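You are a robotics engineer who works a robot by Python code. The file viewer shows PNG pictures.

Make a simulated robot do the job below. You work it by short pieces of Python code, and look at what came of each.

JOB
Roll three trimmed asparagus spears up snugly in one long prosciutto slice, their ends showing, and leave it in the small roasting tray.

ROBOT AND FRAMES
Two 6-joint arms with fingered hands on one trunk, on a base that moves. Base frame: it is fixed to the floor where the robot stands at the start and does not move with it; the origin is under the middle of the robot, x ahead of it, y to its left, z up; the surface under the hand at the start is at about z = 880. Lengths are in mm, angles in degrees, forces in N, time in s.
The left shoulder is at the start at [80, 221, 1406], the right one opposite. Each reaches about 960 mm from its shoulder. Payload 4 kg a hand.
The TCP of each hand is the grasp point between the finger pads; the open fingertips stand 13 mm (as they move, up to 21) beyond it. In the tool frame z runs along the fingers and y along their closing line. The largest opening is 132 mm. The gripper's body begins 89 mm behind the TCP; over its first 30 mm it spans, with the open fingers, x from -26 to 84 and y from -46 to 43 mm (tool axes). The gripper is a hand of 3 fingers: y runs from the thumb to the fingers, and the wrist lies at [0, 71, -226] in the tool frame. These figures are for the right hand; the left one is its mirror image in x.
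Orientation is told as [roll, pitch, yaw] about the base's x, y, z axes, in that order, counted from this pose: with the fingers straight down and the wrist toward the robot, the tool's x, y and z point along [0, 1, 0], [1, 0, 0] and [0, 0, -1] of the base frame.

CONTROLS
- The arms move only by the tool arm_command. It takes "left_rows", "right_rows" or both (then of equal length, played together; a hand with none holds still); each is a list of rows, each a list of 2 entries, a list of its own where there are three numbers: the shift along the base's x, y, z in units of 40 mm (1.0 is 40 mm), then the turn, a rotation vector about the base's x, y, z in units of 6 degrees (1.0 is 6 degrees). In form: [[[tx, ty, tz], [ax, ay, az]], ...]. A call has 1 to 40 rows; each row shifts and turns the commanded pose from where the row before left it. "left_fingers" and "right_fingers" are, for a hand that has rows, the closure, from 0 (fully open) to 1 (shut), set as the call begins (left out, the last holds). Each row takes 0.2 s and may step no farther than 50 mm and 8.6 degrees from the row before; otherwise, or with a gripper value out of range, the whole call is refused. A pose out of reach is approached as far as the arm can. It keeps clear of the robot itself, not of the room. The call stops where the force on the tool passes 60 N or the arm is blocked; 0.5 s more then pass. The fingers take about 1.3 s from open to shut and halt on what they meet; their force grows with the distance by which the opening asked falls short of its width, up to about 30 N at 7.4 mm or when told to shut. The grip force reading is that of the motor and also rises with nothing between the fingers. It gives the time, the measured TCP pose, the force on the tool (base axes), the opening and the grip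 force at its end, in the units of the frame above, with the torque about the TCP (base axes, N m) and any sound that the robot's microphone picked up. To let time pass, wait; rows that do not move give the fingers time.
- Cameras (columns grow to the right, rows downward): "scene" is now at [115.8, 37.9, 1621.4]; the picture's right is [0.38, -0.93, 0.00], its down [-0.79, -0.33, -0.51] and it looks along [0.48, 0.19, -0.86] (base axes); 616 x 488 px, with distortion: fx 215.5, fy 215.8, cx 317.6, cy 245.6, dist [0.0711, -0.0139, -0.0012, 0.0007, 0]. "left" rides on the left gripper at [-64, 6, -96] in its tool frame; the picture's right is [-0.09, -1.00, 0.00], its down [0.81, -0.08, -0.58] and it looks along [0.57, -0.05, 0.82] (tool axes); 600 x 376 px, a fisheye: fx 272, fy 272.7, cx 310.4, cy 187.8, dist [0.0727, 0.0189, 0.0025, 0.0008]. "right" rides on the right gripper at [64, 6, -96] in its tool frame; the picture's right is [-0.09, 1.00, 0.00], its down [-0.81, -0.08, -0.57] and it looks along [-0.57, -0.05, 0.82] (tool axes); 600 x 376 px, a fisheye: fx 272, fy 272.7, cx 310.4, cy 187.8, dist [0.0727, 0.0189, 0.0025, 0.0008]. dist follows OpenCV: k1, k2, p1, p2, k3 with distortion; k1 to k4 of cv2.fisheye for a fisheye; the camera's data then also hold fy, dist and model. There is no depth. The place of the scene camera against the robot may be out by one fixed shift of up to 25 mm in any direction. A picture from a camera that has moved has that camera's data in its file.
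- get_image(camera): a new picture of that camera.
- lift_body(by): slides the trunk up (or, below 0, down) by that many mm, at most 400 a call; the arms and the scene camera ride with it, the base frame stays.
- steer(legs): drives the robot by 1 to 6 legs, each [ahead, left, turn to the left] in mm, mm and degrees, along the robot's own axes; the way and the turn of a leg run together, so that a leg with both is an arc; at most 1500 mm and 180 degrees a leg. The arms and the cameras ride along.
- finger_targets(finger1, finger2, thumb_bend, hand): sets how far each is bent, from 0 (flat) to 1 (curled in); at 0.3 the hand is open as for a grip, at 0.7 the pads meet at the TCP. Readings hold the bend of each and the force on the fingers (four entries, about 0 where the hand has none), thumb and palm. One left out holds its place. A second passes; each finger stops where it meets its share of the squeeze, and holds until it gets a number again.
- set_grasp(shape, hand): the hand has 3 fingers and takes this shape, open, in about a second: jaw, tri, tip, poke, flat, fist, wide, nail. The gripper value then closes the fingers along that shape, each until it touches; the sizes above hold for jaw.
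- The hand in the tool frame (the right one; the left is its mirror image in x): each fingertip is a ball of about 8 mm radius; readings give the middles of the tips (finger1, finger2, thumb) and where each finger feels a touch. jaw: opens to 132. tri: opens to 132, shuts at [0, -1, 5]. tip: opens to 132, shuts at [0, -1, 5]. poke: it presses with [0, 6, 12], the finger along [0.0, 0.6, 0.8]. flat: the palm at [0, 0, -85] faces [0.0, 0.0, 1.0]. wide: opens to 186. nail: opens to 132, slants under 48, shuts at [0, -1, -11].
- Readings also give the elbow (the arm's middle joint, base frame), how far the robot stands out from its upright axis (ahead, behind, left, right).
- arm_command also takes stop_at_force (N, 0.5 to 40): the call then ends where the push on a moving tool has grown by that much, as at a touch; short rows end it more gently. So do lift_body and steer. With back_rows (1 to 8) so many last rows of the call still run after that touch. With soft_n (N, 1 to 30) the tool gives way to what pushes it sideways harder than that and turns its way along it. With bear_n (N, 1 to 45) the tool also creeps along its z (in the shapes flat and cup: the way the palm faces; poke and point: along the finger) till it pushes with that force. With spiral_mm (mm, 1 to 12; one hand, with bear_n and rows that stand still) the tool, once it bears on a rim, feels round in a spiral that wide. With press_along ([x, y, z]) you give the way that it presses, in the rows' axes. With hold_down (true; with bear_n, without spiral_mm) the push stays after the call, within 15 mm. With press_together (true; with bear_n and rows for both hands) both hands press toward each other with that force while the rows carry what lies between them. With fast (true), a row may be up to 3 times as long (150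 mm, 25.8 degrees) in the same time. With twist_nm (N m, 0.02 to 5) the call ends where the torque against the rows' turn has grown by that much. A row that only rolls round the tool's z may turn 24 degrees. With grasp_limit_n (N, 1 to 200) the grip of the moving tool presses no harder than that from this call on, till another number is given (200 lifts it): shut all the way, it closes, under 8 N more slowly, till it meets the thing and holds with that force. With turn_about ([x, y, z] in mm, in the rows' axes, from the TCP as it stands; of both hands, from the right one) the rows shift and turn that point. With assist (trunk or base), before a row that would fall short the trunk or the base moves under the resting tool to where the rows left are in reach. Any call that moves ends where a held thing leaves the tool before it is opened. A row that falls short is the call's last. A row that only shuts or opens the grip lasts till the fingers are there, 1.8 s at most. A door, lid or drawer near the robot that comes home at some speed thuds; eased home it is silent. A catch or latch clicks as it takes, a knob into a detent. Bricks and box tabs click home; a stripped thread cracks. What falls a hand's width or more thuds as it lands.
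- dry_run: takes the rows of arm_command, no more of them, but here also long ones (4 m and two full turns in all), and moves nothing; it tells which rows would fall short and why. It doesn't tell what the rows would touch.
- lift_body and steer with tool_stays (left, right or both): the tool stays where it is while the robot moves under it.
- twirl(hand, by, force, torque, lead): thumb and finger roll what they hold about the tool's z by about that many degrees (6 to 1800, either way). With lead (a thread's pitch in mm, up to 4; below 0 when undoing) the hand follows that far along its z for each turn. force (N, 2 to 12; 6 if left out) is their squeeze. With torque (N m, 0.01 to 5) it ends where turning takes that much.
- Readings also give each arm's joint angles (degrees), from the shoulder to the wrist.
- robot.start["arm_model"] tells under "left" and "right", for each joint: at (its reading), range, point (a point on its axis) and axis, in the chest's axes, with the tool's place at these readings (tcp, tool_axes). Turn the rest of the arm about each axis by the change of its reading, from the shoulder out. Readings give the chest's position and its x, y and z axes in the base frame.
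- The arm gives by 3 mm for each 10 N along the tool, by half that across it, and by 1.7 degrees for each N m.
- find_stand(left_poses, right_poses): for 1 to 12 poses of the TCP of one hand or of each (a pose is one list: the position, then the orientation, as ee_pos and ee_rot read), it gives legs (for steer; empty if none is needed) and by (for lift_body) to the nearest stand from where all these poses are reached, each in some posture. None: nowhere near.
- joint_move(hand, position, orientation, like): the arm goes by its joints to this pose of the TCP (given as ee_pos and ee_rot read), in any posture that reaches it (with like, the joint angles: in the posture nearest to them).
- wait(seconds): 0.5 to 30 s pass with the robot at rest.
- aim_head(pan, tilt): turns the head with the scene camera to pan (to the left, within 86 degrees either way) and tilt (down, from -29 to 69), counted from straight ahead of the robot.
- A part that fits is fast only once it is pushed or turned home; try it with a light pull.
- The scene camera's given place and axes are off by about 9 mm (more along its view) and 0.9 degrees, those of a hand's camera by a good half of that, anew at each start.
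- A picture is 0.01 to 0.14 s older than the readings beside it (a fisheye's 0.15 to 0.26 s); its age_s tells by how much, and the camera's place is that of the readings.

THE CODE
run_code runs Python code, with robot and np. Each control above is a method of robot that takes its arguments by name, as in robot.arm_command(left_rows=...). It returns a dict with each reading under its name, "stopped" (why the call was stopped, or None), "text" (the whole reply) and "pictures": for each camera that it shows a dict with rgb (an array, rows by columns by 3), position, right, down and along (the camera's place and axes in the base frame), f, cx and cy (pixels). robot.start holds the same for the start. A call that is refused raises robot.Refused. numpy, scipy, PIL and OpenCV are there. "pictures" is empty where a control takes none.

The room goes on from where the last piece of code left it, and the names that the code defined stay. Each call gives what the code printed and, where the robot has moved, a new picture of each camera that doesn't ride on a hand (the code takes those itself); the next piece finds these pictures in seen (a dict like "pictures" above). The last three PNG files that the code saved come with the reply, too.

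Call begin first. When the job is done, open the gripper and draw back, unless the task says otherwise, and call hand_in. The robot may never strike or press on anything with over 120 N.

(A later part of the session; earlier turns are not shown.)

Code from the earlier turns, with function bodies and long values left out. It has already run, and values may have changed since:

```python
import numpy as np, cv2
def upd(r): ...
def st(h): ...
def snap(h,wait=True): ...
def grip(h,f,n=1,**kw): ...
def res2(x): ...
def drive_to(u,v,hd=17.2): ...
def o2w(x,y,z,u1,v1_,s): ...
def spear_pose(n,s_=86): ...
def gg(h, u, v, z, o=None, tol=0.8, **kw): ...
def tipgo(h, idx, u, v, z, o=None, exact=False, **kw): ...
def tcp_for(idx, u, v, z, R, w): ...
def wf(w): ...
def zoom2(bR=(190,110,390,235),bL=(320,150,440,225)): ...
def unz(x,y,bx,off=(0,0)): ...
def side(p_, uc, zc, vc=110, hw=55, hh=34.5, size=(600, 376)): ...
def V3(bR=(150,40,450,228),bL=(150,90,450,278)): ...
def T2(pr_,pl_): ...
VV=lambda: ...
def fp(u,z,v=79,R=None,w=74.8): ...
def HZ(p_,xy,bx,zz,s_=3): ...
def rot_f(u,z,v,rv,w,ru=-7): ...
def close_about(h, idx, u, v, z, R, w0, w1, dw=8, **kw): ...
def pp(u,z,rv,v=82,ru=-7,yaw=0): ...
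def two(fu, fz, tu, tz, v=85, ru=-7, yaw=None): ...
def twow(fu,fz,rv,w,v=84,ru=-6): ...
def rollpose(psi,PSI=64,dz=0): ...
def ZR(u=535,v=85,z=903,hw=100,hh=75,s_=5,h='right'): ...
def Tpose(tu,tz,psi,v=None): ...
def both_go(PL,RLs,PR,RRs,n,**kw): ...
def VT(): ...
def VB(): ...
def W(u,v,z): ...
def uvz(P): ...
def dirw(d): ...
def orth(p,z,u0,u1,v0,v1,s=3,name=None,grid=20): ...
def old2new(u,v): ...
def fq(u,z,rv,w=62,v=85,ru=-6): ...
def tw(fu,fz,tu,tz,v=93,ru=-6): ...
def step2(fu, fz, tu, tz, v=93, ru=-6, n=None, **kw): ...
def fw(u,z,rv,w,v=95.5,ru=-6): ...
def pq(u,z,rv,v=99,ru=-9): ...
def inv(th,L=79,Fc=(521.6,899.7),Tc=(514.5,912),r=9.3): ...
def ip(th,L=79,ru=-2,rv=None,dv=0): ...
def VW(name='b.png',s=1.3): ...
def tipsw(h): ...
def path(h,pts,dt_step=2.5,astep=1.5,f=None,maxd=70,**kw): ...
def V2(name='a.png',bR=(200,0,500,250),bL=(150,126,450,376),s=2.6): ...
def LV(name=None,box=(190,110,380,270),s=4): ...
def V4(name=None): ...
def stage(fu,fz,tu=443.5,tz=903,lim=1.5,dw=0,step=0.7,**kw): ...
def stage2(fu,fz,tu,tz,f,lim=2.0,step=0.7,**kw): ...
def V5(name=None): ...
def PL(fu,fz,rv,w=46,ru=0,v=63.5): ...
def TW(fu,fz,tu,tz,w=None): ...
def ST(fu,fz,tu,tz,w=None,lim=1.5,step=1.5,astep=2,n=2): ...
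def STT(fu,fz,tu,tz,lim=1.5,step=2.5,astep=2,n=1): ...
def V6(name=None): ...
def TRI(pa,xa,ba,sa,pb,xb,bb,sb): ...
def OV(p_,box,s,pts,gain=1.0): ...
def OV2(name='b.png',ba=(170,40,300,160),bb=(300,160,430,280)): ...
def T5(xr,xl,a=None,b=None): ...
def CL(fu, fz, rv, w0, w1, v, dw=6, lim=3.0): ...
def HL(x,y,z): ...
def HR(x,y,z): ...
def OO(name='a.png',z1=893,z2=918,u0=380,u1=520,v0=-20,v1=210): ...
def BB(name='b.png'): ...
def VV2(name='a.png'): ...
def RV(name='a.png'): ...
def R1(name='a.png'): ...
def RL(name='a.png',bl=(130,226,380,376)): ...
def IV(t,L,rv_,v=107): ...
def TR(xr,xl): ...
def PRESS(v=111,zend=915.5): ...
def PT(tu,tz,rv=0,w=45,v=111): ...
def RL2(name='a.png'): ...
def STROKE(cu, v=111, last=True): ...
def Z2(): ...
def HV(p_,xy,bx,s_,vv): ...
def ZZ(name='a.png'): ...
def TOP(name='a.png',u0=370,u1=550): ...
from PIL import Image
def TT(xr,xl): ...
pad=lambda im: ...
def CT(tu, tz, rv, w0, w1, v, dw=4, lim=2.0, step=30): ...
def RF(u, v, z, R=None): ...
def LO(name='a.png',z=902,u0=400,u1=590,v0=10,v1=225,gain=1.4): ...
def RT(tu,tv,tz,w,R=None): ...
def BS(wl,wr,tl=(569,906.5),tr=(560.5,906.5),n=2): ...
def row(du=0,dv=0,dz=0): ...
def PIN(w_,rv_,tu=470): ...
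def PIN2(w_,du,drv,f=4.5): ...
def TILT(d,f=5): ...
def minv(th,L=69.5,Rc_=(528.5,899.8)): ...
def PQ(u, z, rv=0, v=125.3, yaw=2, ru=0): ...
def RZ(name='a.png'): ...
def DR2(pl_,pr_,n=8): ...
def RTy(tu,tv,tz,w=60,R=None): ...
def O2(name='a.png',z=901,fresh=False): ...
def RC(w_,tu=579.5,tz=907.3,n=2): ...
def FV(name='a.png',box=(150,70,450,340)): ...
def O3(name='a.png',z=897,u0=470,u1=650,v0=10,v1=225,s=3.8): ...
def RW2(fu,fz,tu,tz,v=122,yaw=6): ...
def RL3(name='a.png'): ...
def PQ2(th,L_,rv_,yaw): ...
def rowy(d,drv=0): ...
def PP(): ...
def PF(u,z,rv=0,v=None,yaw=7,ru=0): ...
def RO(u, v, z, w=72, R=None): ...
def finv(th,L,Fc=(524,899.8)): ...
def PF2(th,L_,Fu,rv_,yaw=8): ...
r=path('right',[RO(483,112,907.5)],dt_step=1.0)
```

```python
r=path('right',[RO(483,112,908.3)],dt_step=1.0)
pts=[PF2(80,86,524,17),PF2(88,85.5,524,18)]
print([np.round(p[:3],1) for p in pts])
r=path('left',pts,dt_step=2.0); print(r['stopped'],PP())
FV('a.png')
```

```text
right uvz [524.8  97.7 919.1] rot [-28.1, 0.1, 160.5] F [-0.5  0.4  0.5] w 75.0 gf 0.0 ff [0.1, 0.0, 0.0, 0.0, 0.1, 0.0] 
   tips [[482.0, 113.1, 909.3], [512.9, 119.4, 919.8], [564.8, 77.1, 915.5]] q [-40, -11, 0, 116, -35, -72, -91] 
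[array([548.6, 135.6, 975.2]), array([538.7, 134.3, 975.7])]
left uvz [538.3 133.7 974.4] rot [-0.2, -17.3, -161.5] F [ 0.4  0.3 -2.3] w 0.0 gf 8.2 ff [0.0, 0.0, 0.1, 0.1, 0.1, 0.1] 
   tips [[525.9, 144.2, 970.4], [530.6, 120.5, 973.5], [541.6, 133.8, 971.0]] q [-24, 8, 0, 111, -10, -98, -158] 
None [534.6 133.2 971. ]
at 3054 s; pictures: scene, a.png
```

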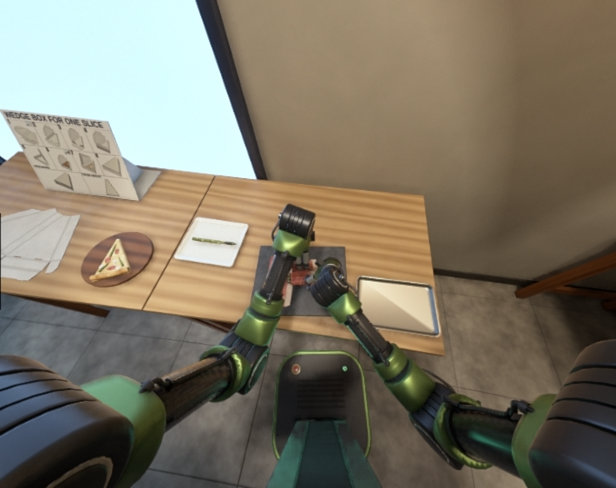

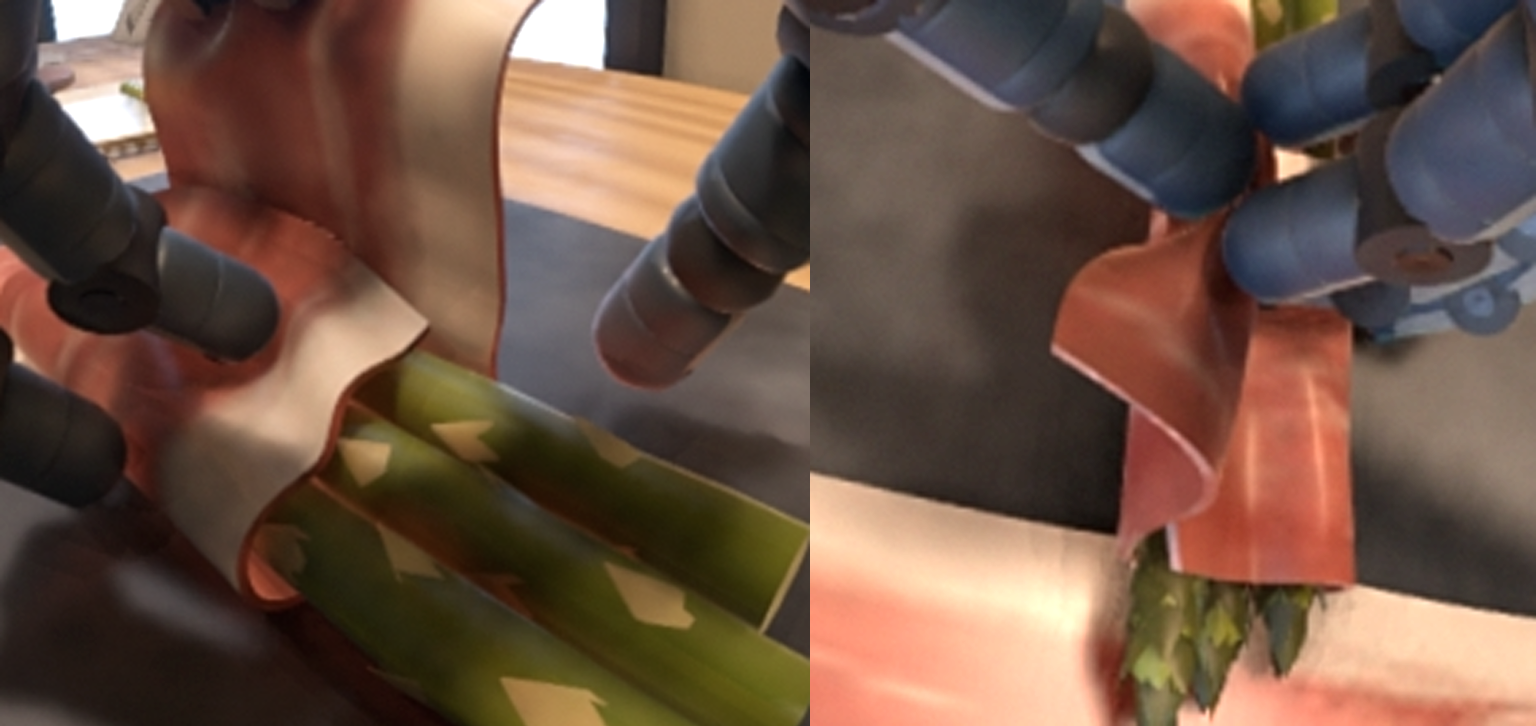

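```python
pts=[PF2(96,85.5,524,19),PF2(105,85.5,524,20)]
print([np.round(p[:3],1) for p in pts])
r=path('left',pts,dt_step=2.0); print(r['stopped'],PP()); st('right'); print('reach' , 'out of reach' in r['text'])
FV('a.png')
```

```text
[array([528.9, 133. , 975.3]), array([518.3, 131.6, 973.2])]
left uvz [518.5 132.3 974.9] rot [0.0, -20.0, -161.7] F [ 0.2  0.6 -0.3] w 0.0 gf 8.0 ff [0.0, 0.0, 0.0, 0.0, 0.0, 0.1] 
   tips [[506.0, 142.8, 971.3], [510.8, 119.1, 974.5], [521.7, 132.3, 971.3]] q [-25, 7, 0, 113, -9, -101, -157] 
None [514.7 131.8 971.7]
right uvz [524.4  97.9 919.2] rot [-28.1, 0.1, 160.5] F [-0.4  0.8  1.4] w 75.0 gf 0.1 ff [0.0, 0.7, 0.1, 0.0, 0.0, 0.0] 
   tips [[481.6, 113.3, 909.4], [511.8, 119.9, 920.5], [564.4, 77.4, 915.6]] q [-40, -11, 0, 116, -35, -72, -91] 
reach False
at 3058 s; pictures: scene, a.png
```

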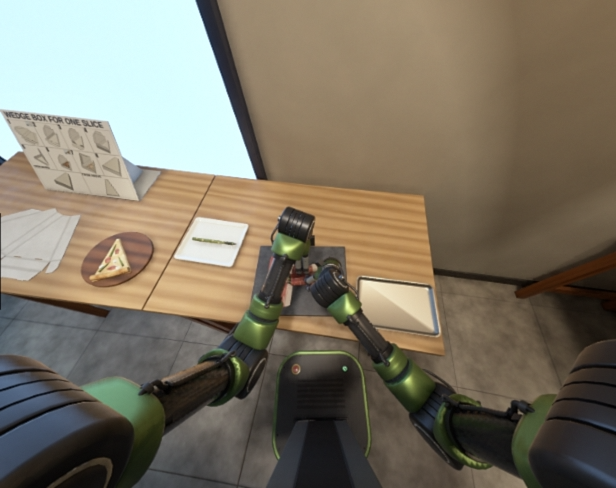

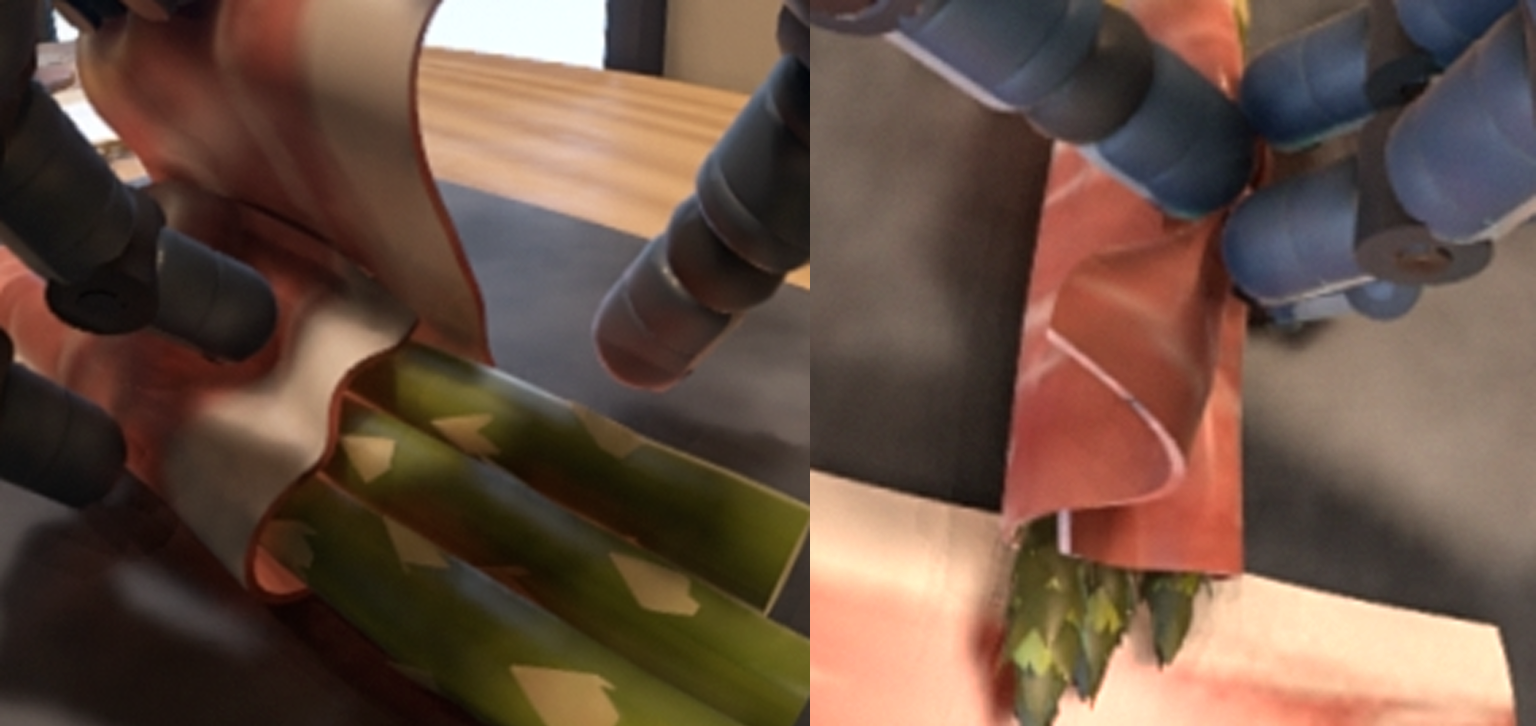

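```python
pts=[PF2(111,84.5,524,21),PF2(117,84.5,524,22)]
print([np.round(p[:3],1) for p in pts])
r=path('left',pts,dt_step=2.0); print(r['stopped'],PP()); st('right'); print('reach' , 'out of reach' in r['text'])
FV('a.png')
r=path('right',[RO(474,111,908.5)],dt_step=1.5); print('reach' , 'out of reach' in r['text'])
FV('b.png')
```

```text
[array([511.9, 130.8, 970. ]), array([505.6, 130. , 967.1])]
left uvz [507.8 129.1 966.8] rot [0.1, -22.2, -161.6] F [ 1.  -0.5  0.2] w 0.0 gf 7.6 ff [0.0, 0.0, 0.1, 0.1, 0.0, 0.0] 
   tips [[495.1, 139.5, 963.6], [500.5, 116.6, 965.5], [510.9, 129.1, 963.1]] q [-25, 6, 0, 112, -8, -102, -156] 
None [503.9 128.5 963.8]
right uvz [524.4  97.8 919.1] rot [-28.1, 0.1, 160.5] F [-0.8  0.   0.5] w 75.0 gf 0.2 ff [0.0, 0.6, 0.0, 0.1, 0.0, 0.0] 
   tips [[481.6, 113.2, 909.3], [511.8, 119.8, 920.4], [564.4, 77.3, 915.5]] q [-40, -11, 0, 116, -35, -72, -91] 
reach False
right uvz [517.7  95.6 916.5] rot [-27.4, 0.0, 160.4] F [0.4 0.2 1.5] w 75.0 gf 0.1 ff [0.1, 0.0, 0.1, 0.0, 0.0, 0.0] 
   tips [[474.8, 111.0, 906.9], [505.1, 117.2, 916.5], [557.6, 75.0, 912.8]] q [-41, -12, 0, 116, -36, -73, -91] 
reach False
at 3068 s; pictures: scene, a.png, b.png
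```

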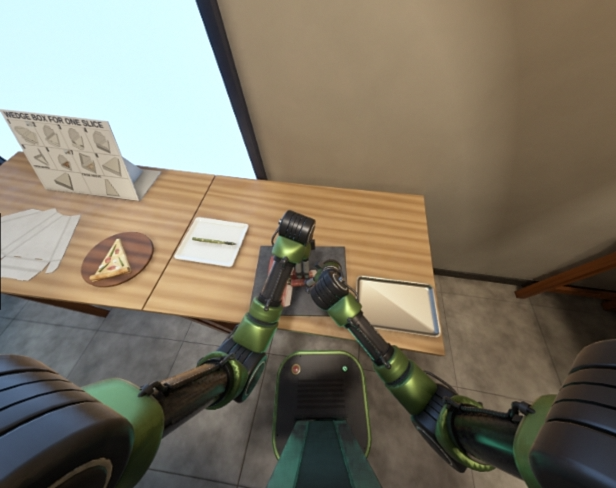

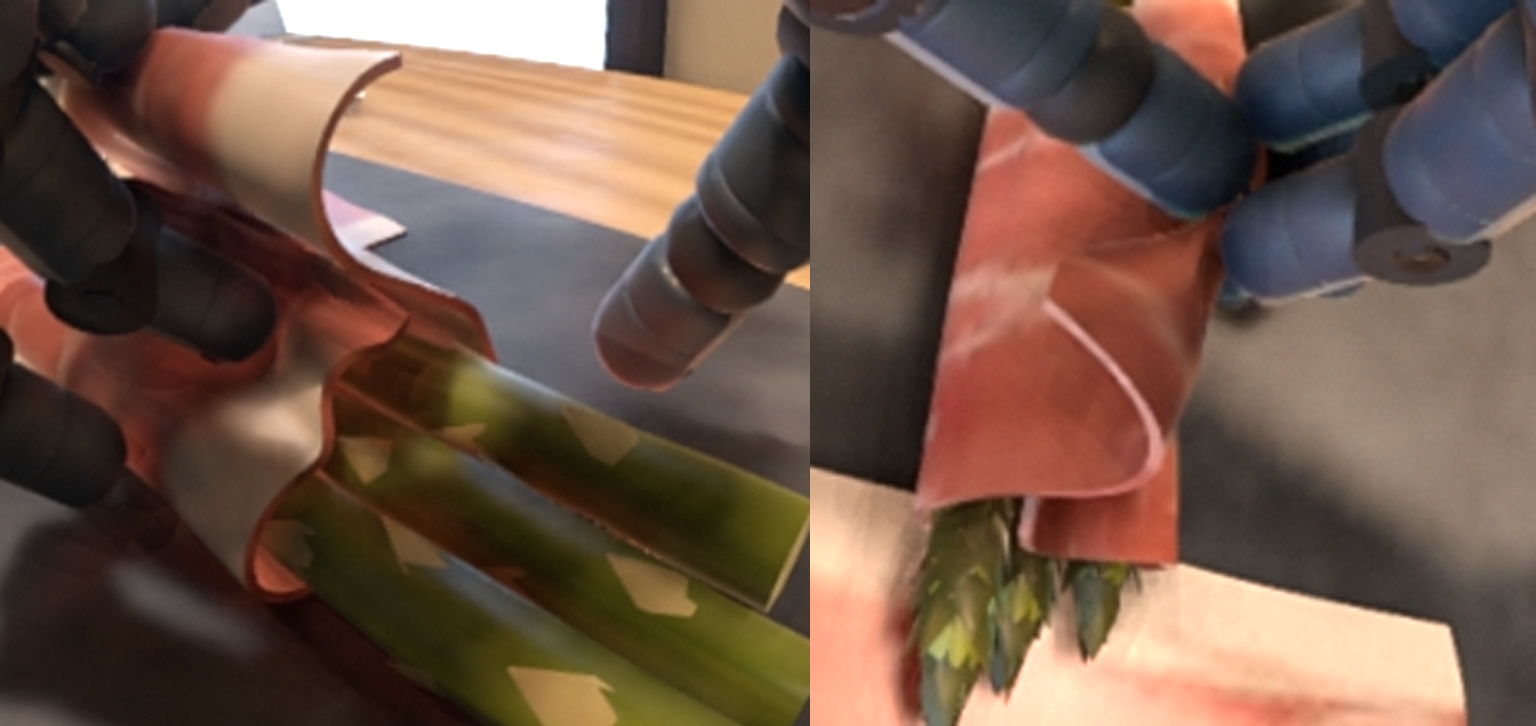

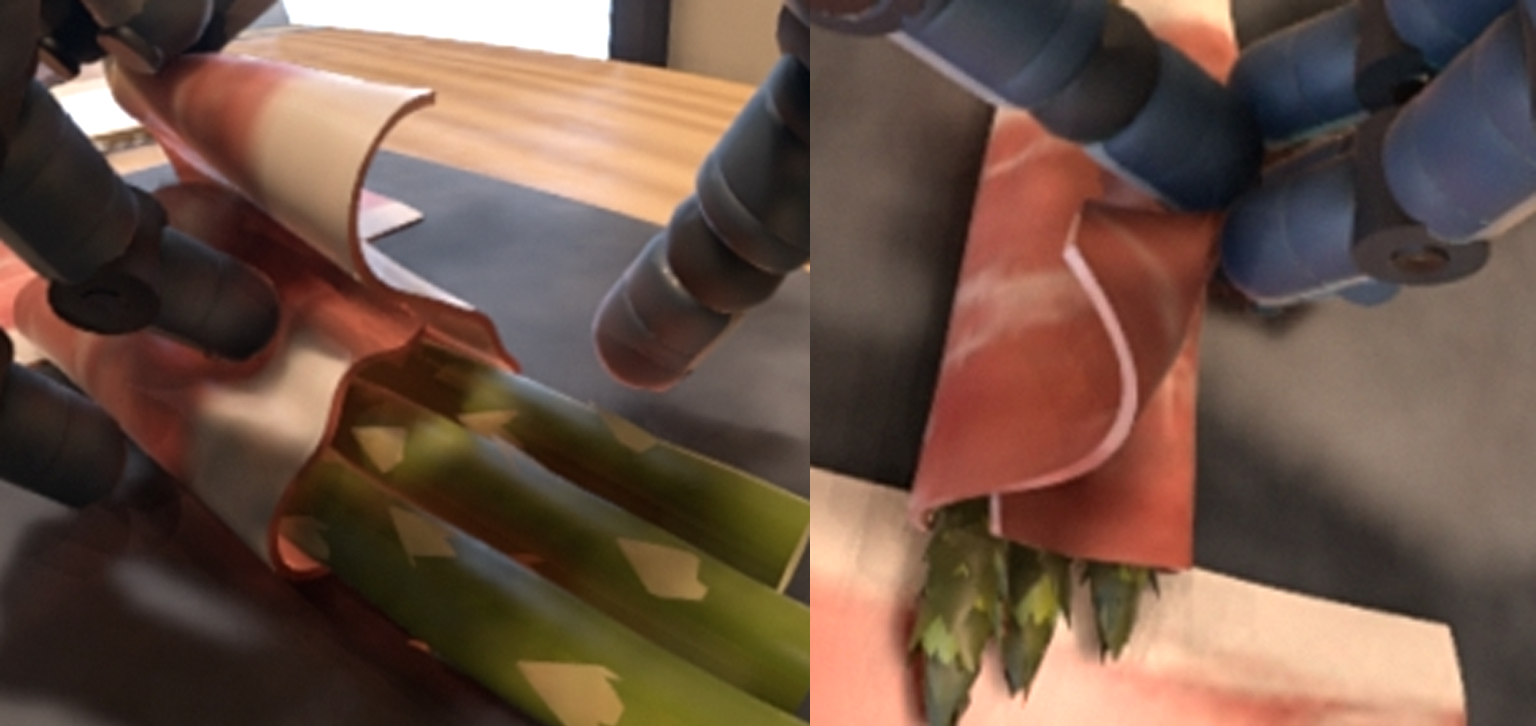

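```python
r=upd(robot.wait(seconds=0.5)); st('left'); st('right'); print(PP())
a=snap('right'); b=snap('left',False)
Image.fromarray(np.vstack([cv2.resize(a['rgb'],None,fx=2,fy=2,interpolation=cv2.INTER_CUBIC),cv2.resize(np.clip(b['rgb']*1.3,0,255).astype(np.uint8),None,fx=2,fy=2,interpolation=cv2.INTER_CUBIC)])).save('a.png')
```

```text
left uvz [507.5 129.  966.8] rot [0.1, -22.2, -161.6] F [ 0.5  0.4 -0.7] w 0.0 gf 8.2 ff [0.1, 0.1, 0.0, 0.0, 0.0, 0.0] 
   tips [[494.8, 139.5, 963.6], [500.6, 116.4, 965.9], [509.1, 129.8, 962.8]] q [-25, 6, 0, 112, -8, -102, -156] 
right uvz [517.5  95.7 916.4] rot [-27.5, -0.1, 160.5] F [-0.6  1.   1.2] w 75.0 gf 0.0 ff [0.1, 0.1, 0.0, 0.1, 0.1, 0.1] 
   tips [[474.6, 111.0, 906.8], [504.9, 117.2, 916.5], [557.4, 75.1, 912.6]] q [-41, -12, 0, 116, -36, -73, -91] 
[503.6 128.5 963.8]
at 3069 s; pictures: scene, a.png
```

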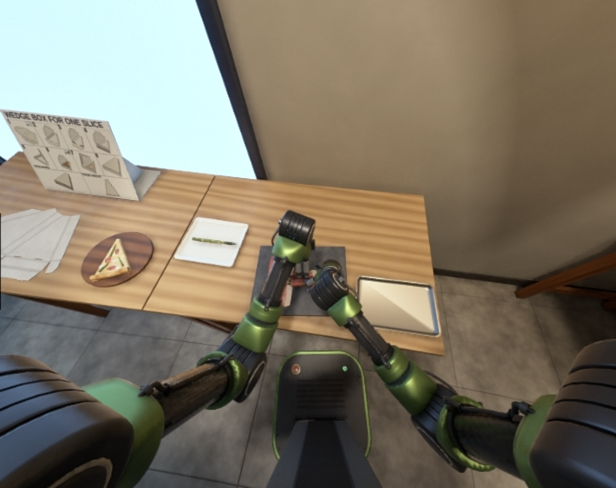

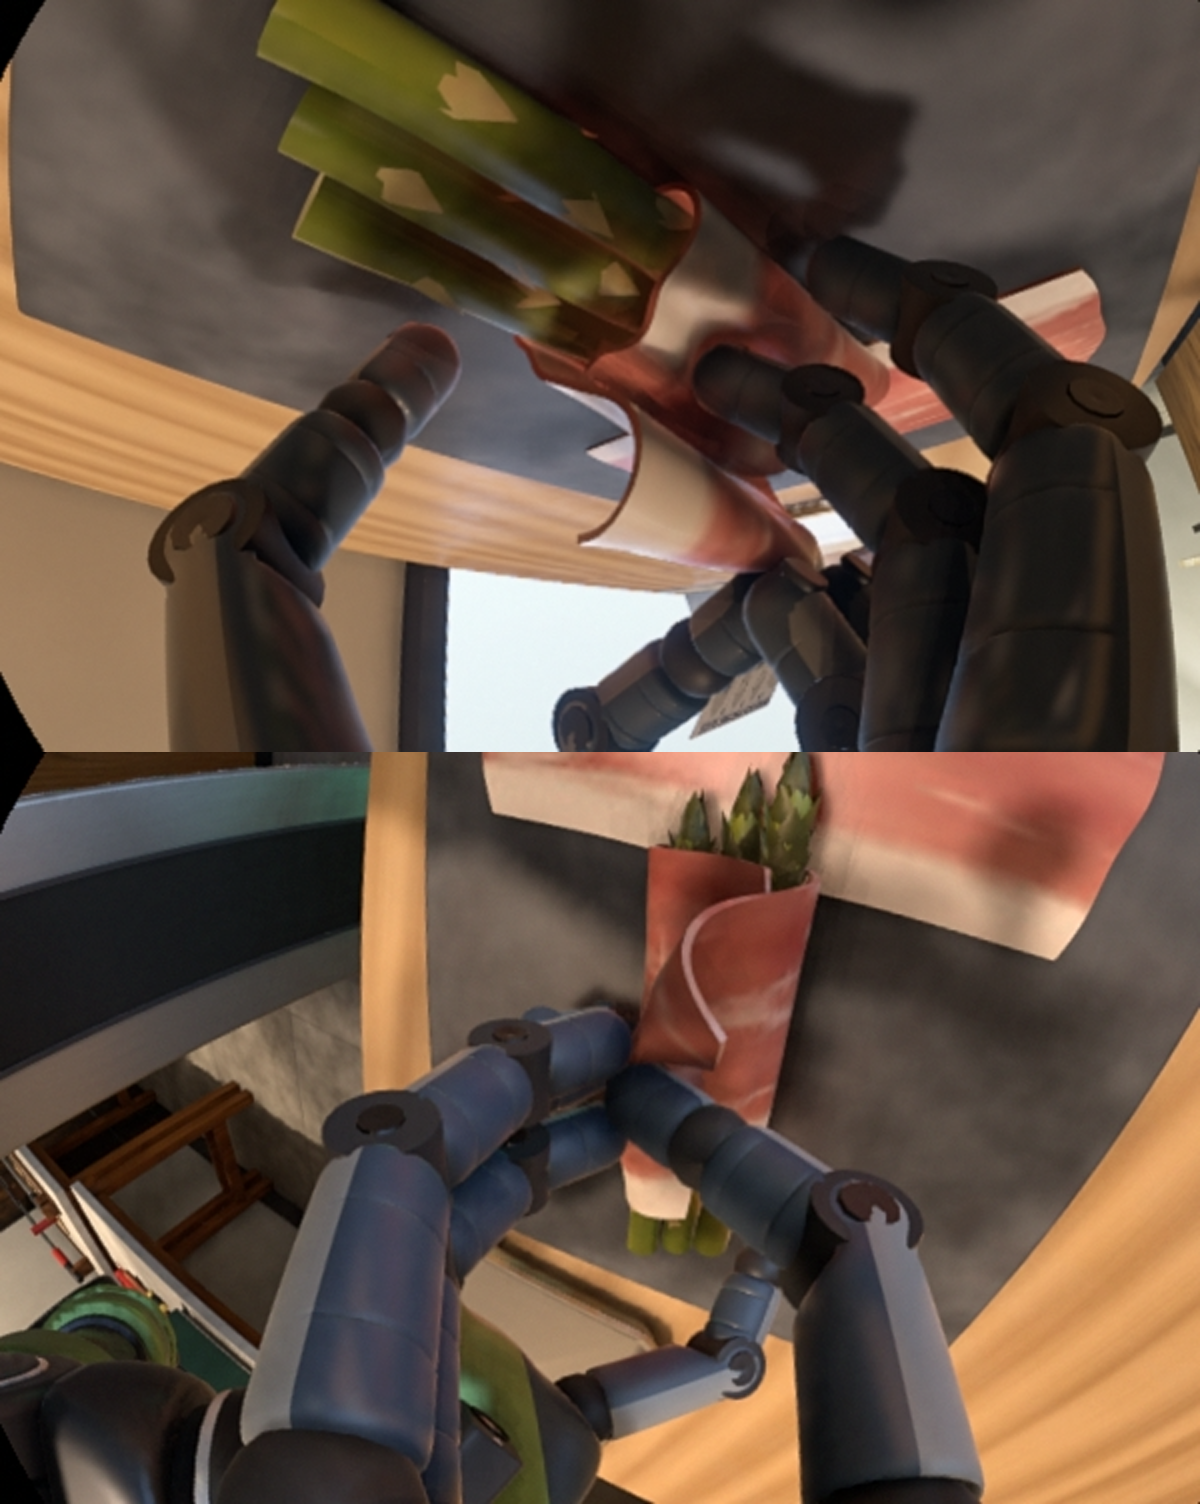

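```python
def ZM(p,box,s,g=1.0,gam=1.0,flip=True):
    im=p['rgb'][box[1]:box[3],box[0]:box[2]].astype(float)/255
    im=np.clip((im**gam)*g,0,1); im=cv2.resize((im*255).astype(np.uint8),None,fx=s,fy=s,interpolation=cv2.INTER_CUBIC)
    return im[::-1,::-1] if flip else im
a=snap('right')
Image.fromarray(ZM(a,(240,150,470,340),5.5,1.1,0.6)).save('a.png')
b=snap('left',False)
Image.fromarray(ZM(b,(260,20,440,260),5,1.1,0.7)).save('b.png')
```

```text
at 3069 s; pictures: scene, a.png, b.png
```

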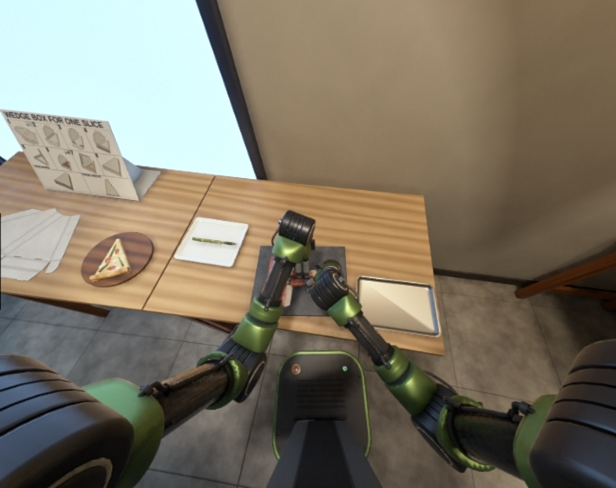

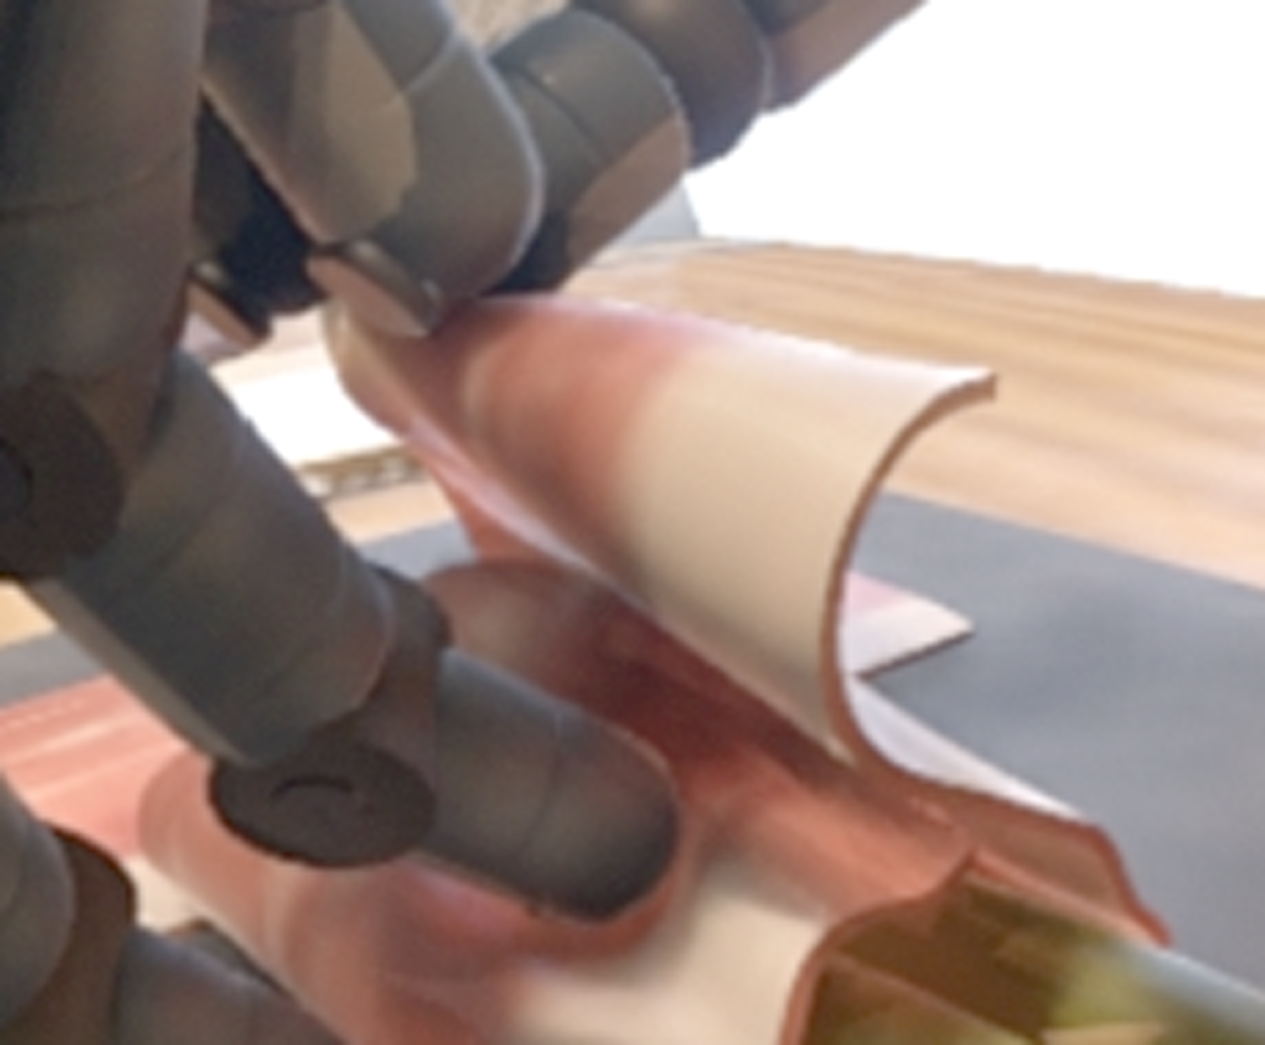

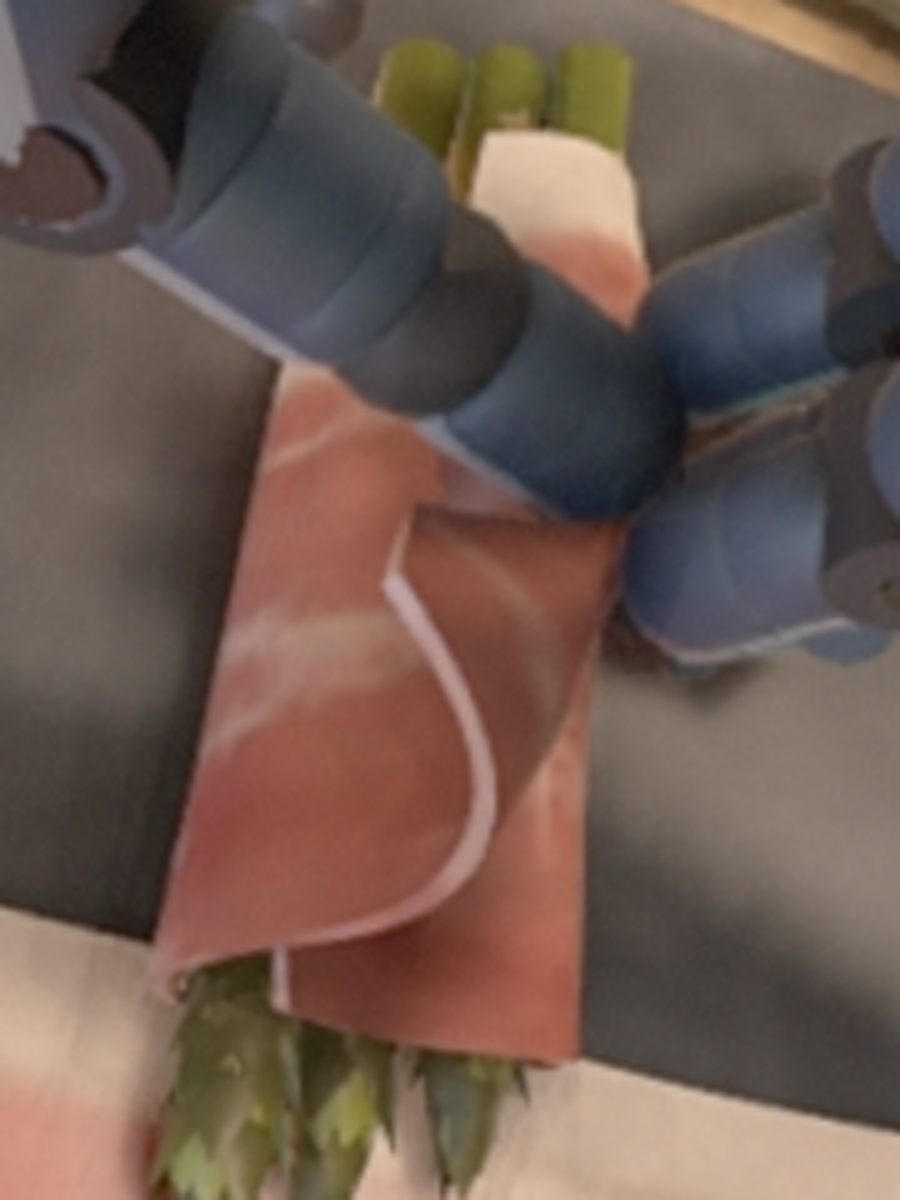

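```python
r=path('right',[RO(472,97,909)],dt_step=2.0); print('reach' , 'out of reach' in r['text'])
FV('a.png')
r=path('left',[PF(497,956,rv=23,v=130,yaw=8),PF(490,949,rv=24,v=130,yaw=8)],dt_step=1.5); print(r['stopped'],PP()); st('right'); print('reach' , 'out of reach' in r['text'])
FV('b.png')
```

```text
right uvz [514.2  82.8 919.5] rot [-28.1, 0.0, 160.5] F [0.4 1.1 0.5] w 75.0 gf 0.0 ff [0.0, 0.1, 0.0, 0.1, 0.0, 0.0] 
   tips [[471.4, 98.3, 909.8], [501.6, 104.4, 919.7], [554.2, 62.3, 915.8]] q [-40, -14, 0, 118, -35, -71, -92] 
reach False
left uvz [492.4 131.2 951.7] rot [0.0, -23.8, -161.0] F [0.3 0.  0.5] w 0.0 gf 8.4 ff [0.0, 0.0, 0.0, 0.0, 0.0, 0.1] 
   tips [[479.6, 141.5, 948.9], [485.6, 118.5, 951.0], [493.9, 131.9, 947.6]] q [-25, 4, 0, 112, -7, -101, -156] 
None [488.5 130.6 948.8]
right uvz [514.   82.9 919.3] rot [-28.1, 0.0, 160.5] F [-1.5 -0.6  0.3] w 75.0 gf 0.1 ff [0.1, 0.1, 0.1, 0.0, 0.0, 0.0] 
   tips [[471.2, 98.3, 909.6], [501.4, 104.5, 919.5], [554.0, 62.3, 915.6]] q [-40, -14, 0, 118, -35, -71, -92] 
reach False
at 3075 s; pictures: scene, a.png, b.png
```

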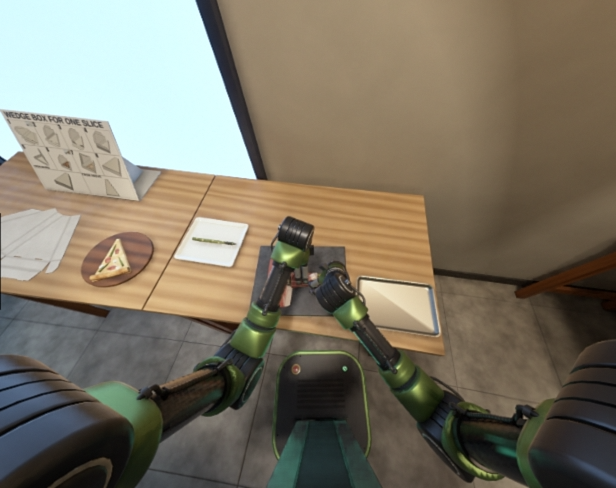

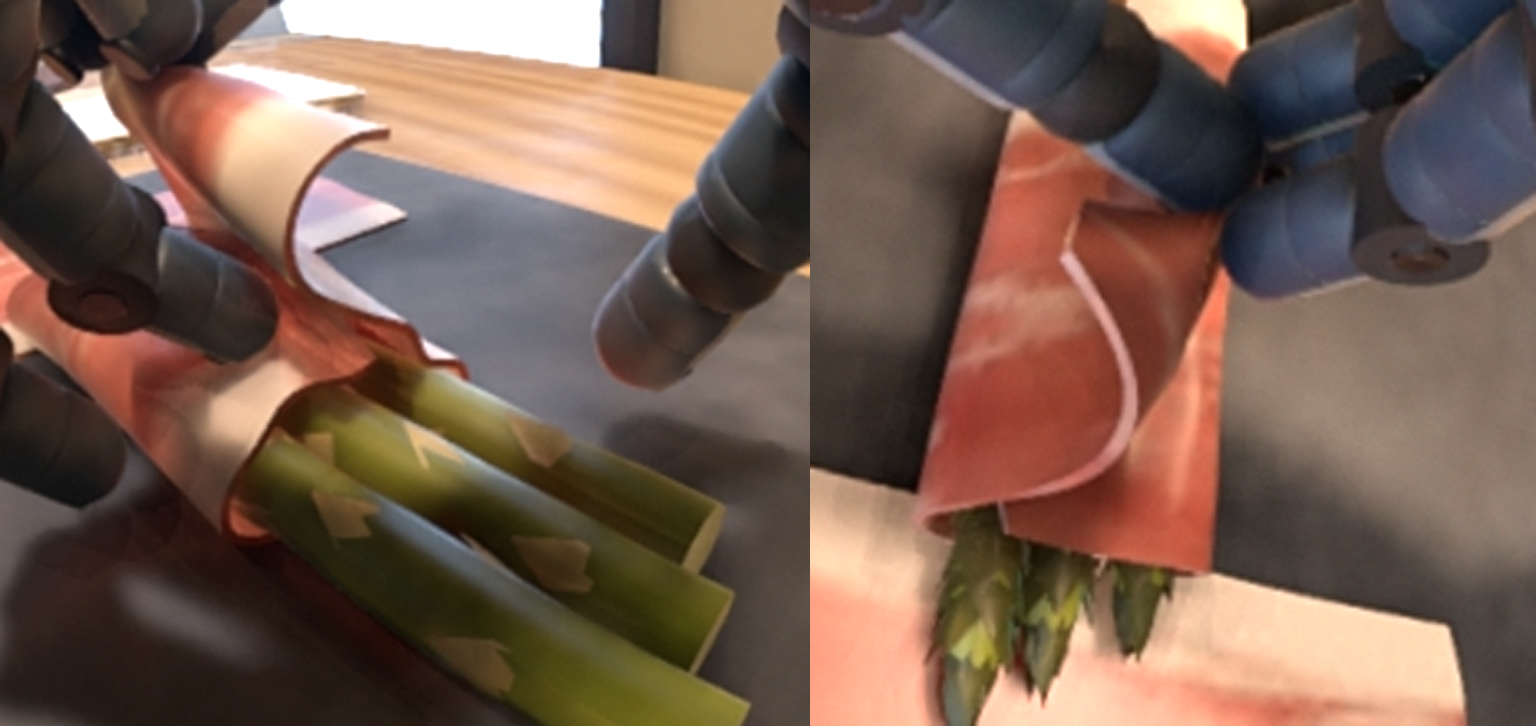

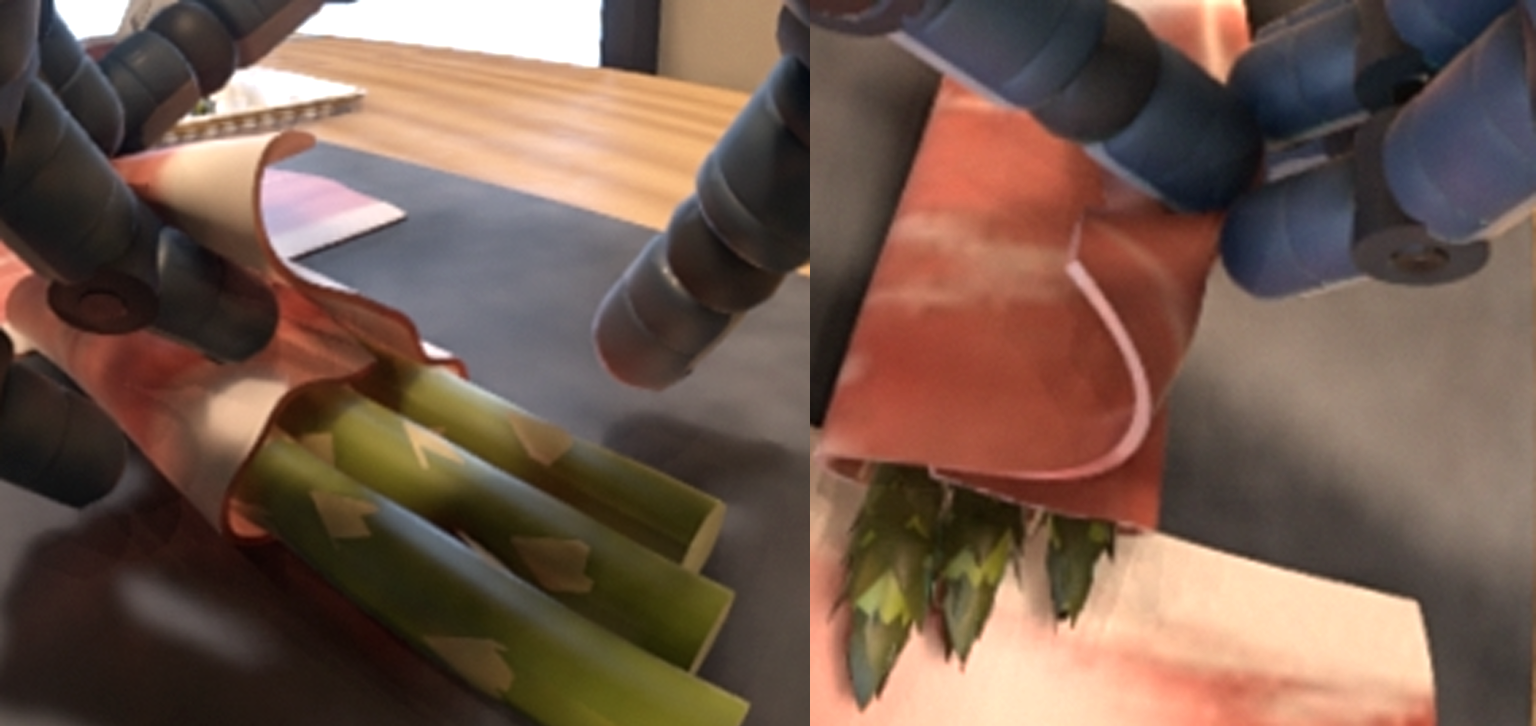

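```python
r=path('right',[RO(468,84,910),RO(462,66,914)],dt_step=2.5); print('reach' , 'out of reach' in r['text'])
FV('a.png')
r=path('left',[PF(484,945,rv=25,v=129,yaw=8),PF(479,940,rv=26,v=128,yaw=8)],dt_step=1.5); print(r['stopped'],PP()); st('right'); print('reach' , 'out of reach' in r['text'])
FV('b.png',box=(200,60,470,330))
```

```text
right uvz [504.   51.3 923.5] rot [-28.1, 0.0, 160.5] F [ 0.1 -0.3  0.2] w 75.0 gf 0.1 ff [0.1, 0.1, 0.0, 0.0, 0.0, 0.0] 
   tips [[461.1, 66.7, 913.8], [491.4, 72.9, 923.7], [544.0, 30.7, 919.8]] q [-37, -19, 0, 123, -33, -69, -94] 
reach False
left uvz [483.  127.7 944.4] rot [-0.1, -25.9, -162.0] F [-0.7  0.  -0.8] w 0.0 gf 8.0 ff [0.0, 0.0, 0.0, 0.0, 0.0, 0.0] 
   tips [[470.3, 138.2, 942.0], [476.0, 115.0, 944.0], [484.4, 128.4, 940.3]] q [-25, 3, 0, 111, -6, -102, -156] 
None [478.9 127.1 941.6]
right uvz [504.1  51.3 923.6] rot [-28.1, 0.0, 160.5] F [-0.7  0.3 -0.4] w 75.0 gf 0.1 ff [0.1, 0.0, 0.1, 0.0, 0.0, 0.0] 
   tips [[461.2, 66.7, 913.9], [491.5, 72.8, 923.8], [544.1, 30.7, 919.9]] q [-37, -19, 0, 123, -33, -69, -94] 
reach False
at 3082 s; pictures: scene, a.png, b.png
```

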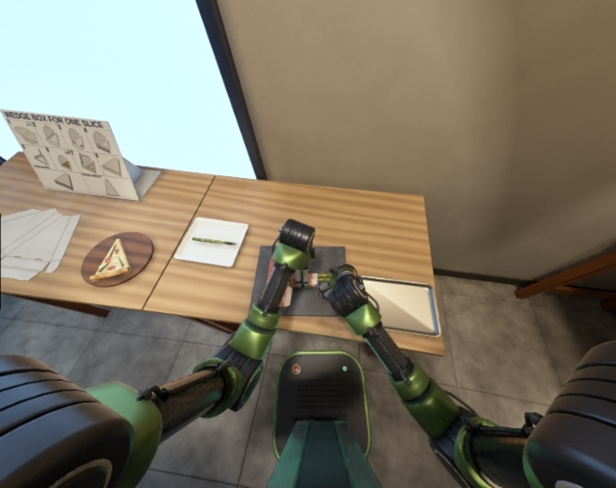

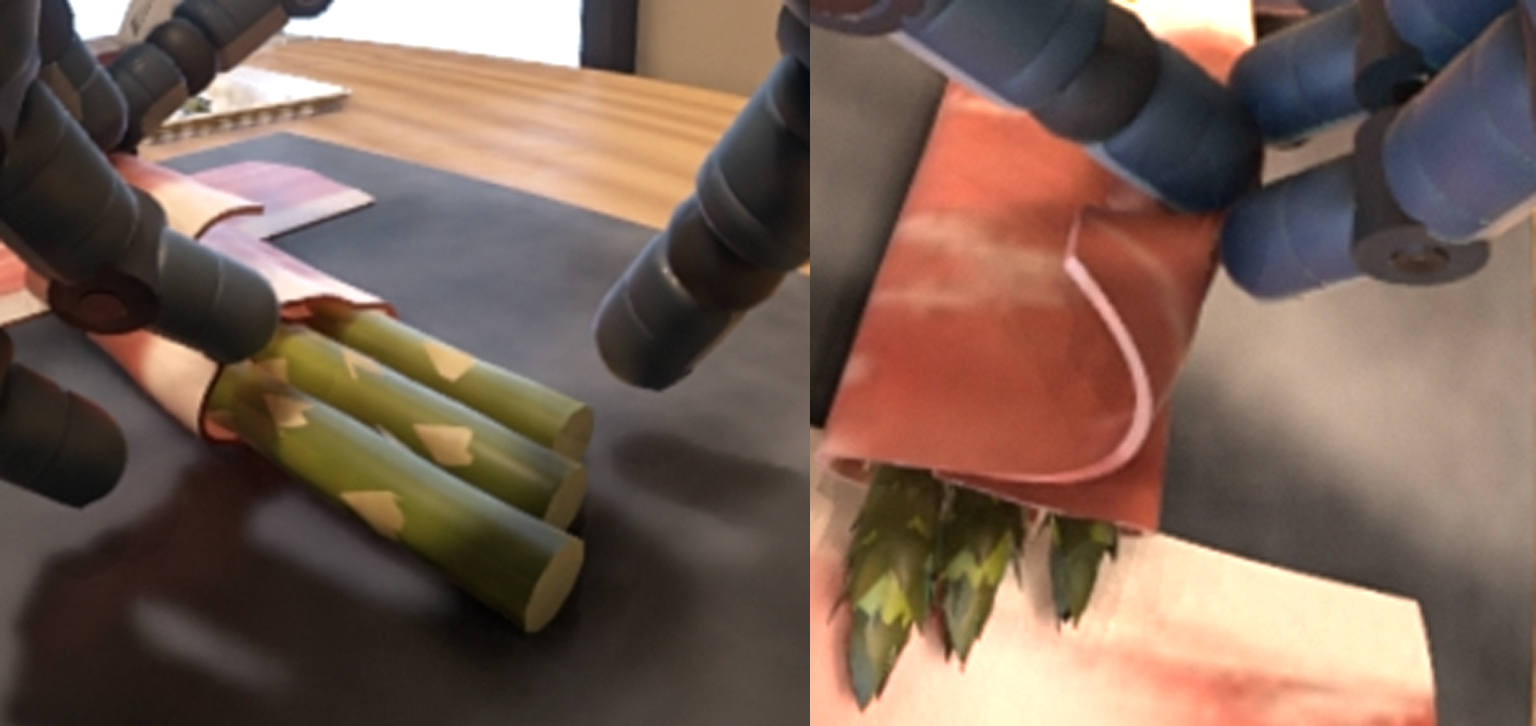

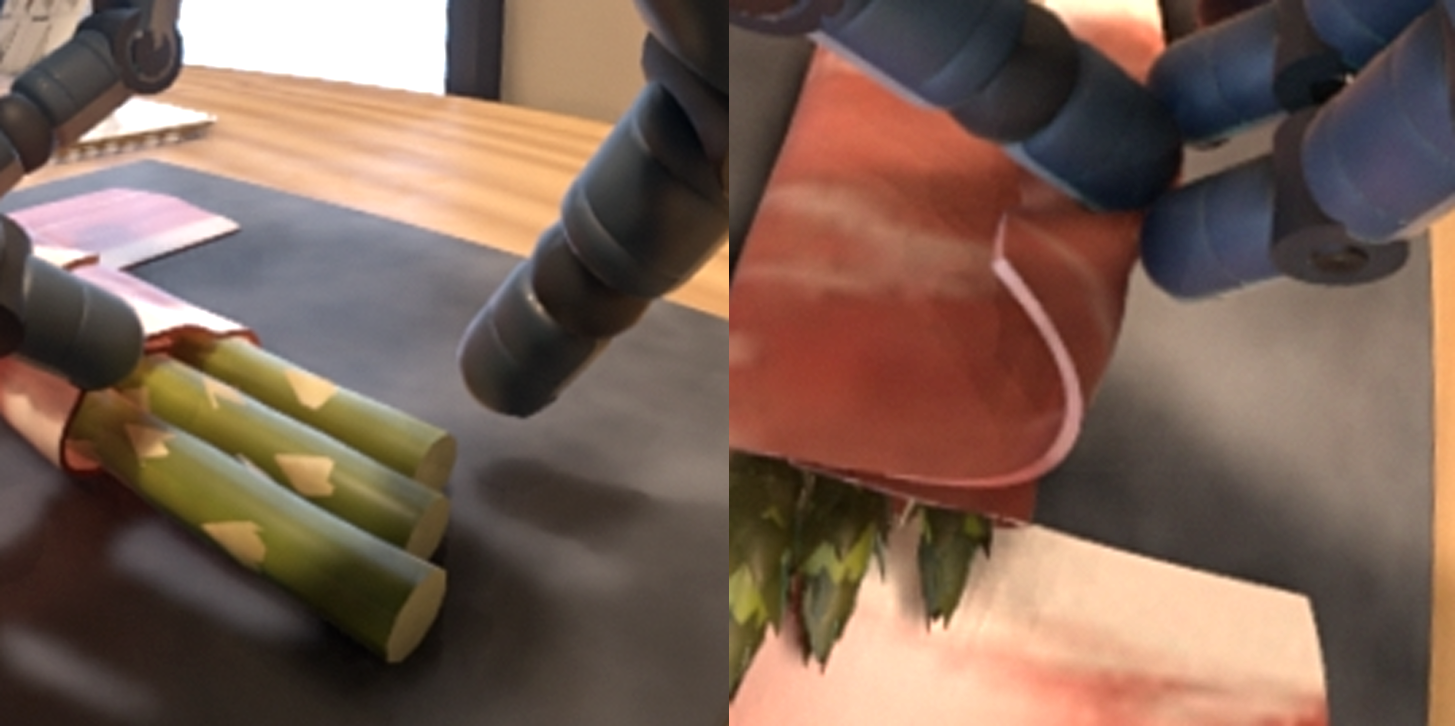

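```python
r=path('right',[RO(462,45,924)],dt_step=4)
r=grip('right',0.15,n=1); st('right')
FV('a.png',box=(150,60,420,330))
```

```text
right uvz [505.1  29.  934.4] rot [-28.1, 0.0, 160.5] F [-0.1 -1.2  0.7] w 75.0 gf 0.0 ff [0.0, 0.0, 0.0, 0.0, 0.1, 0.1] 
   tips [[462.3, 44.4, 924.7], [492.5, 50.6, 934.6], [545.1, 8.4, 930.7]] q [-33, -21, 0, 126, -31, -68, -98] 
right uvz [505.1  29.  934.5] rot [-28.1, 0.0, 160.5] F [-0.2  0.3 -0.2] w 111.4 gf 0.0 ff [0.0, 0.1, 0.0, 0.0, 0.0, 0.1] 
   tips [[446.3, 53.6, 925.1], [457.0, 71.5, 935.6], [562.0, -1.8, 930.7]] q [-33, -21, 0, 126, -31, -68, -98]
at 3085 s; pictures: scene, a.png
```

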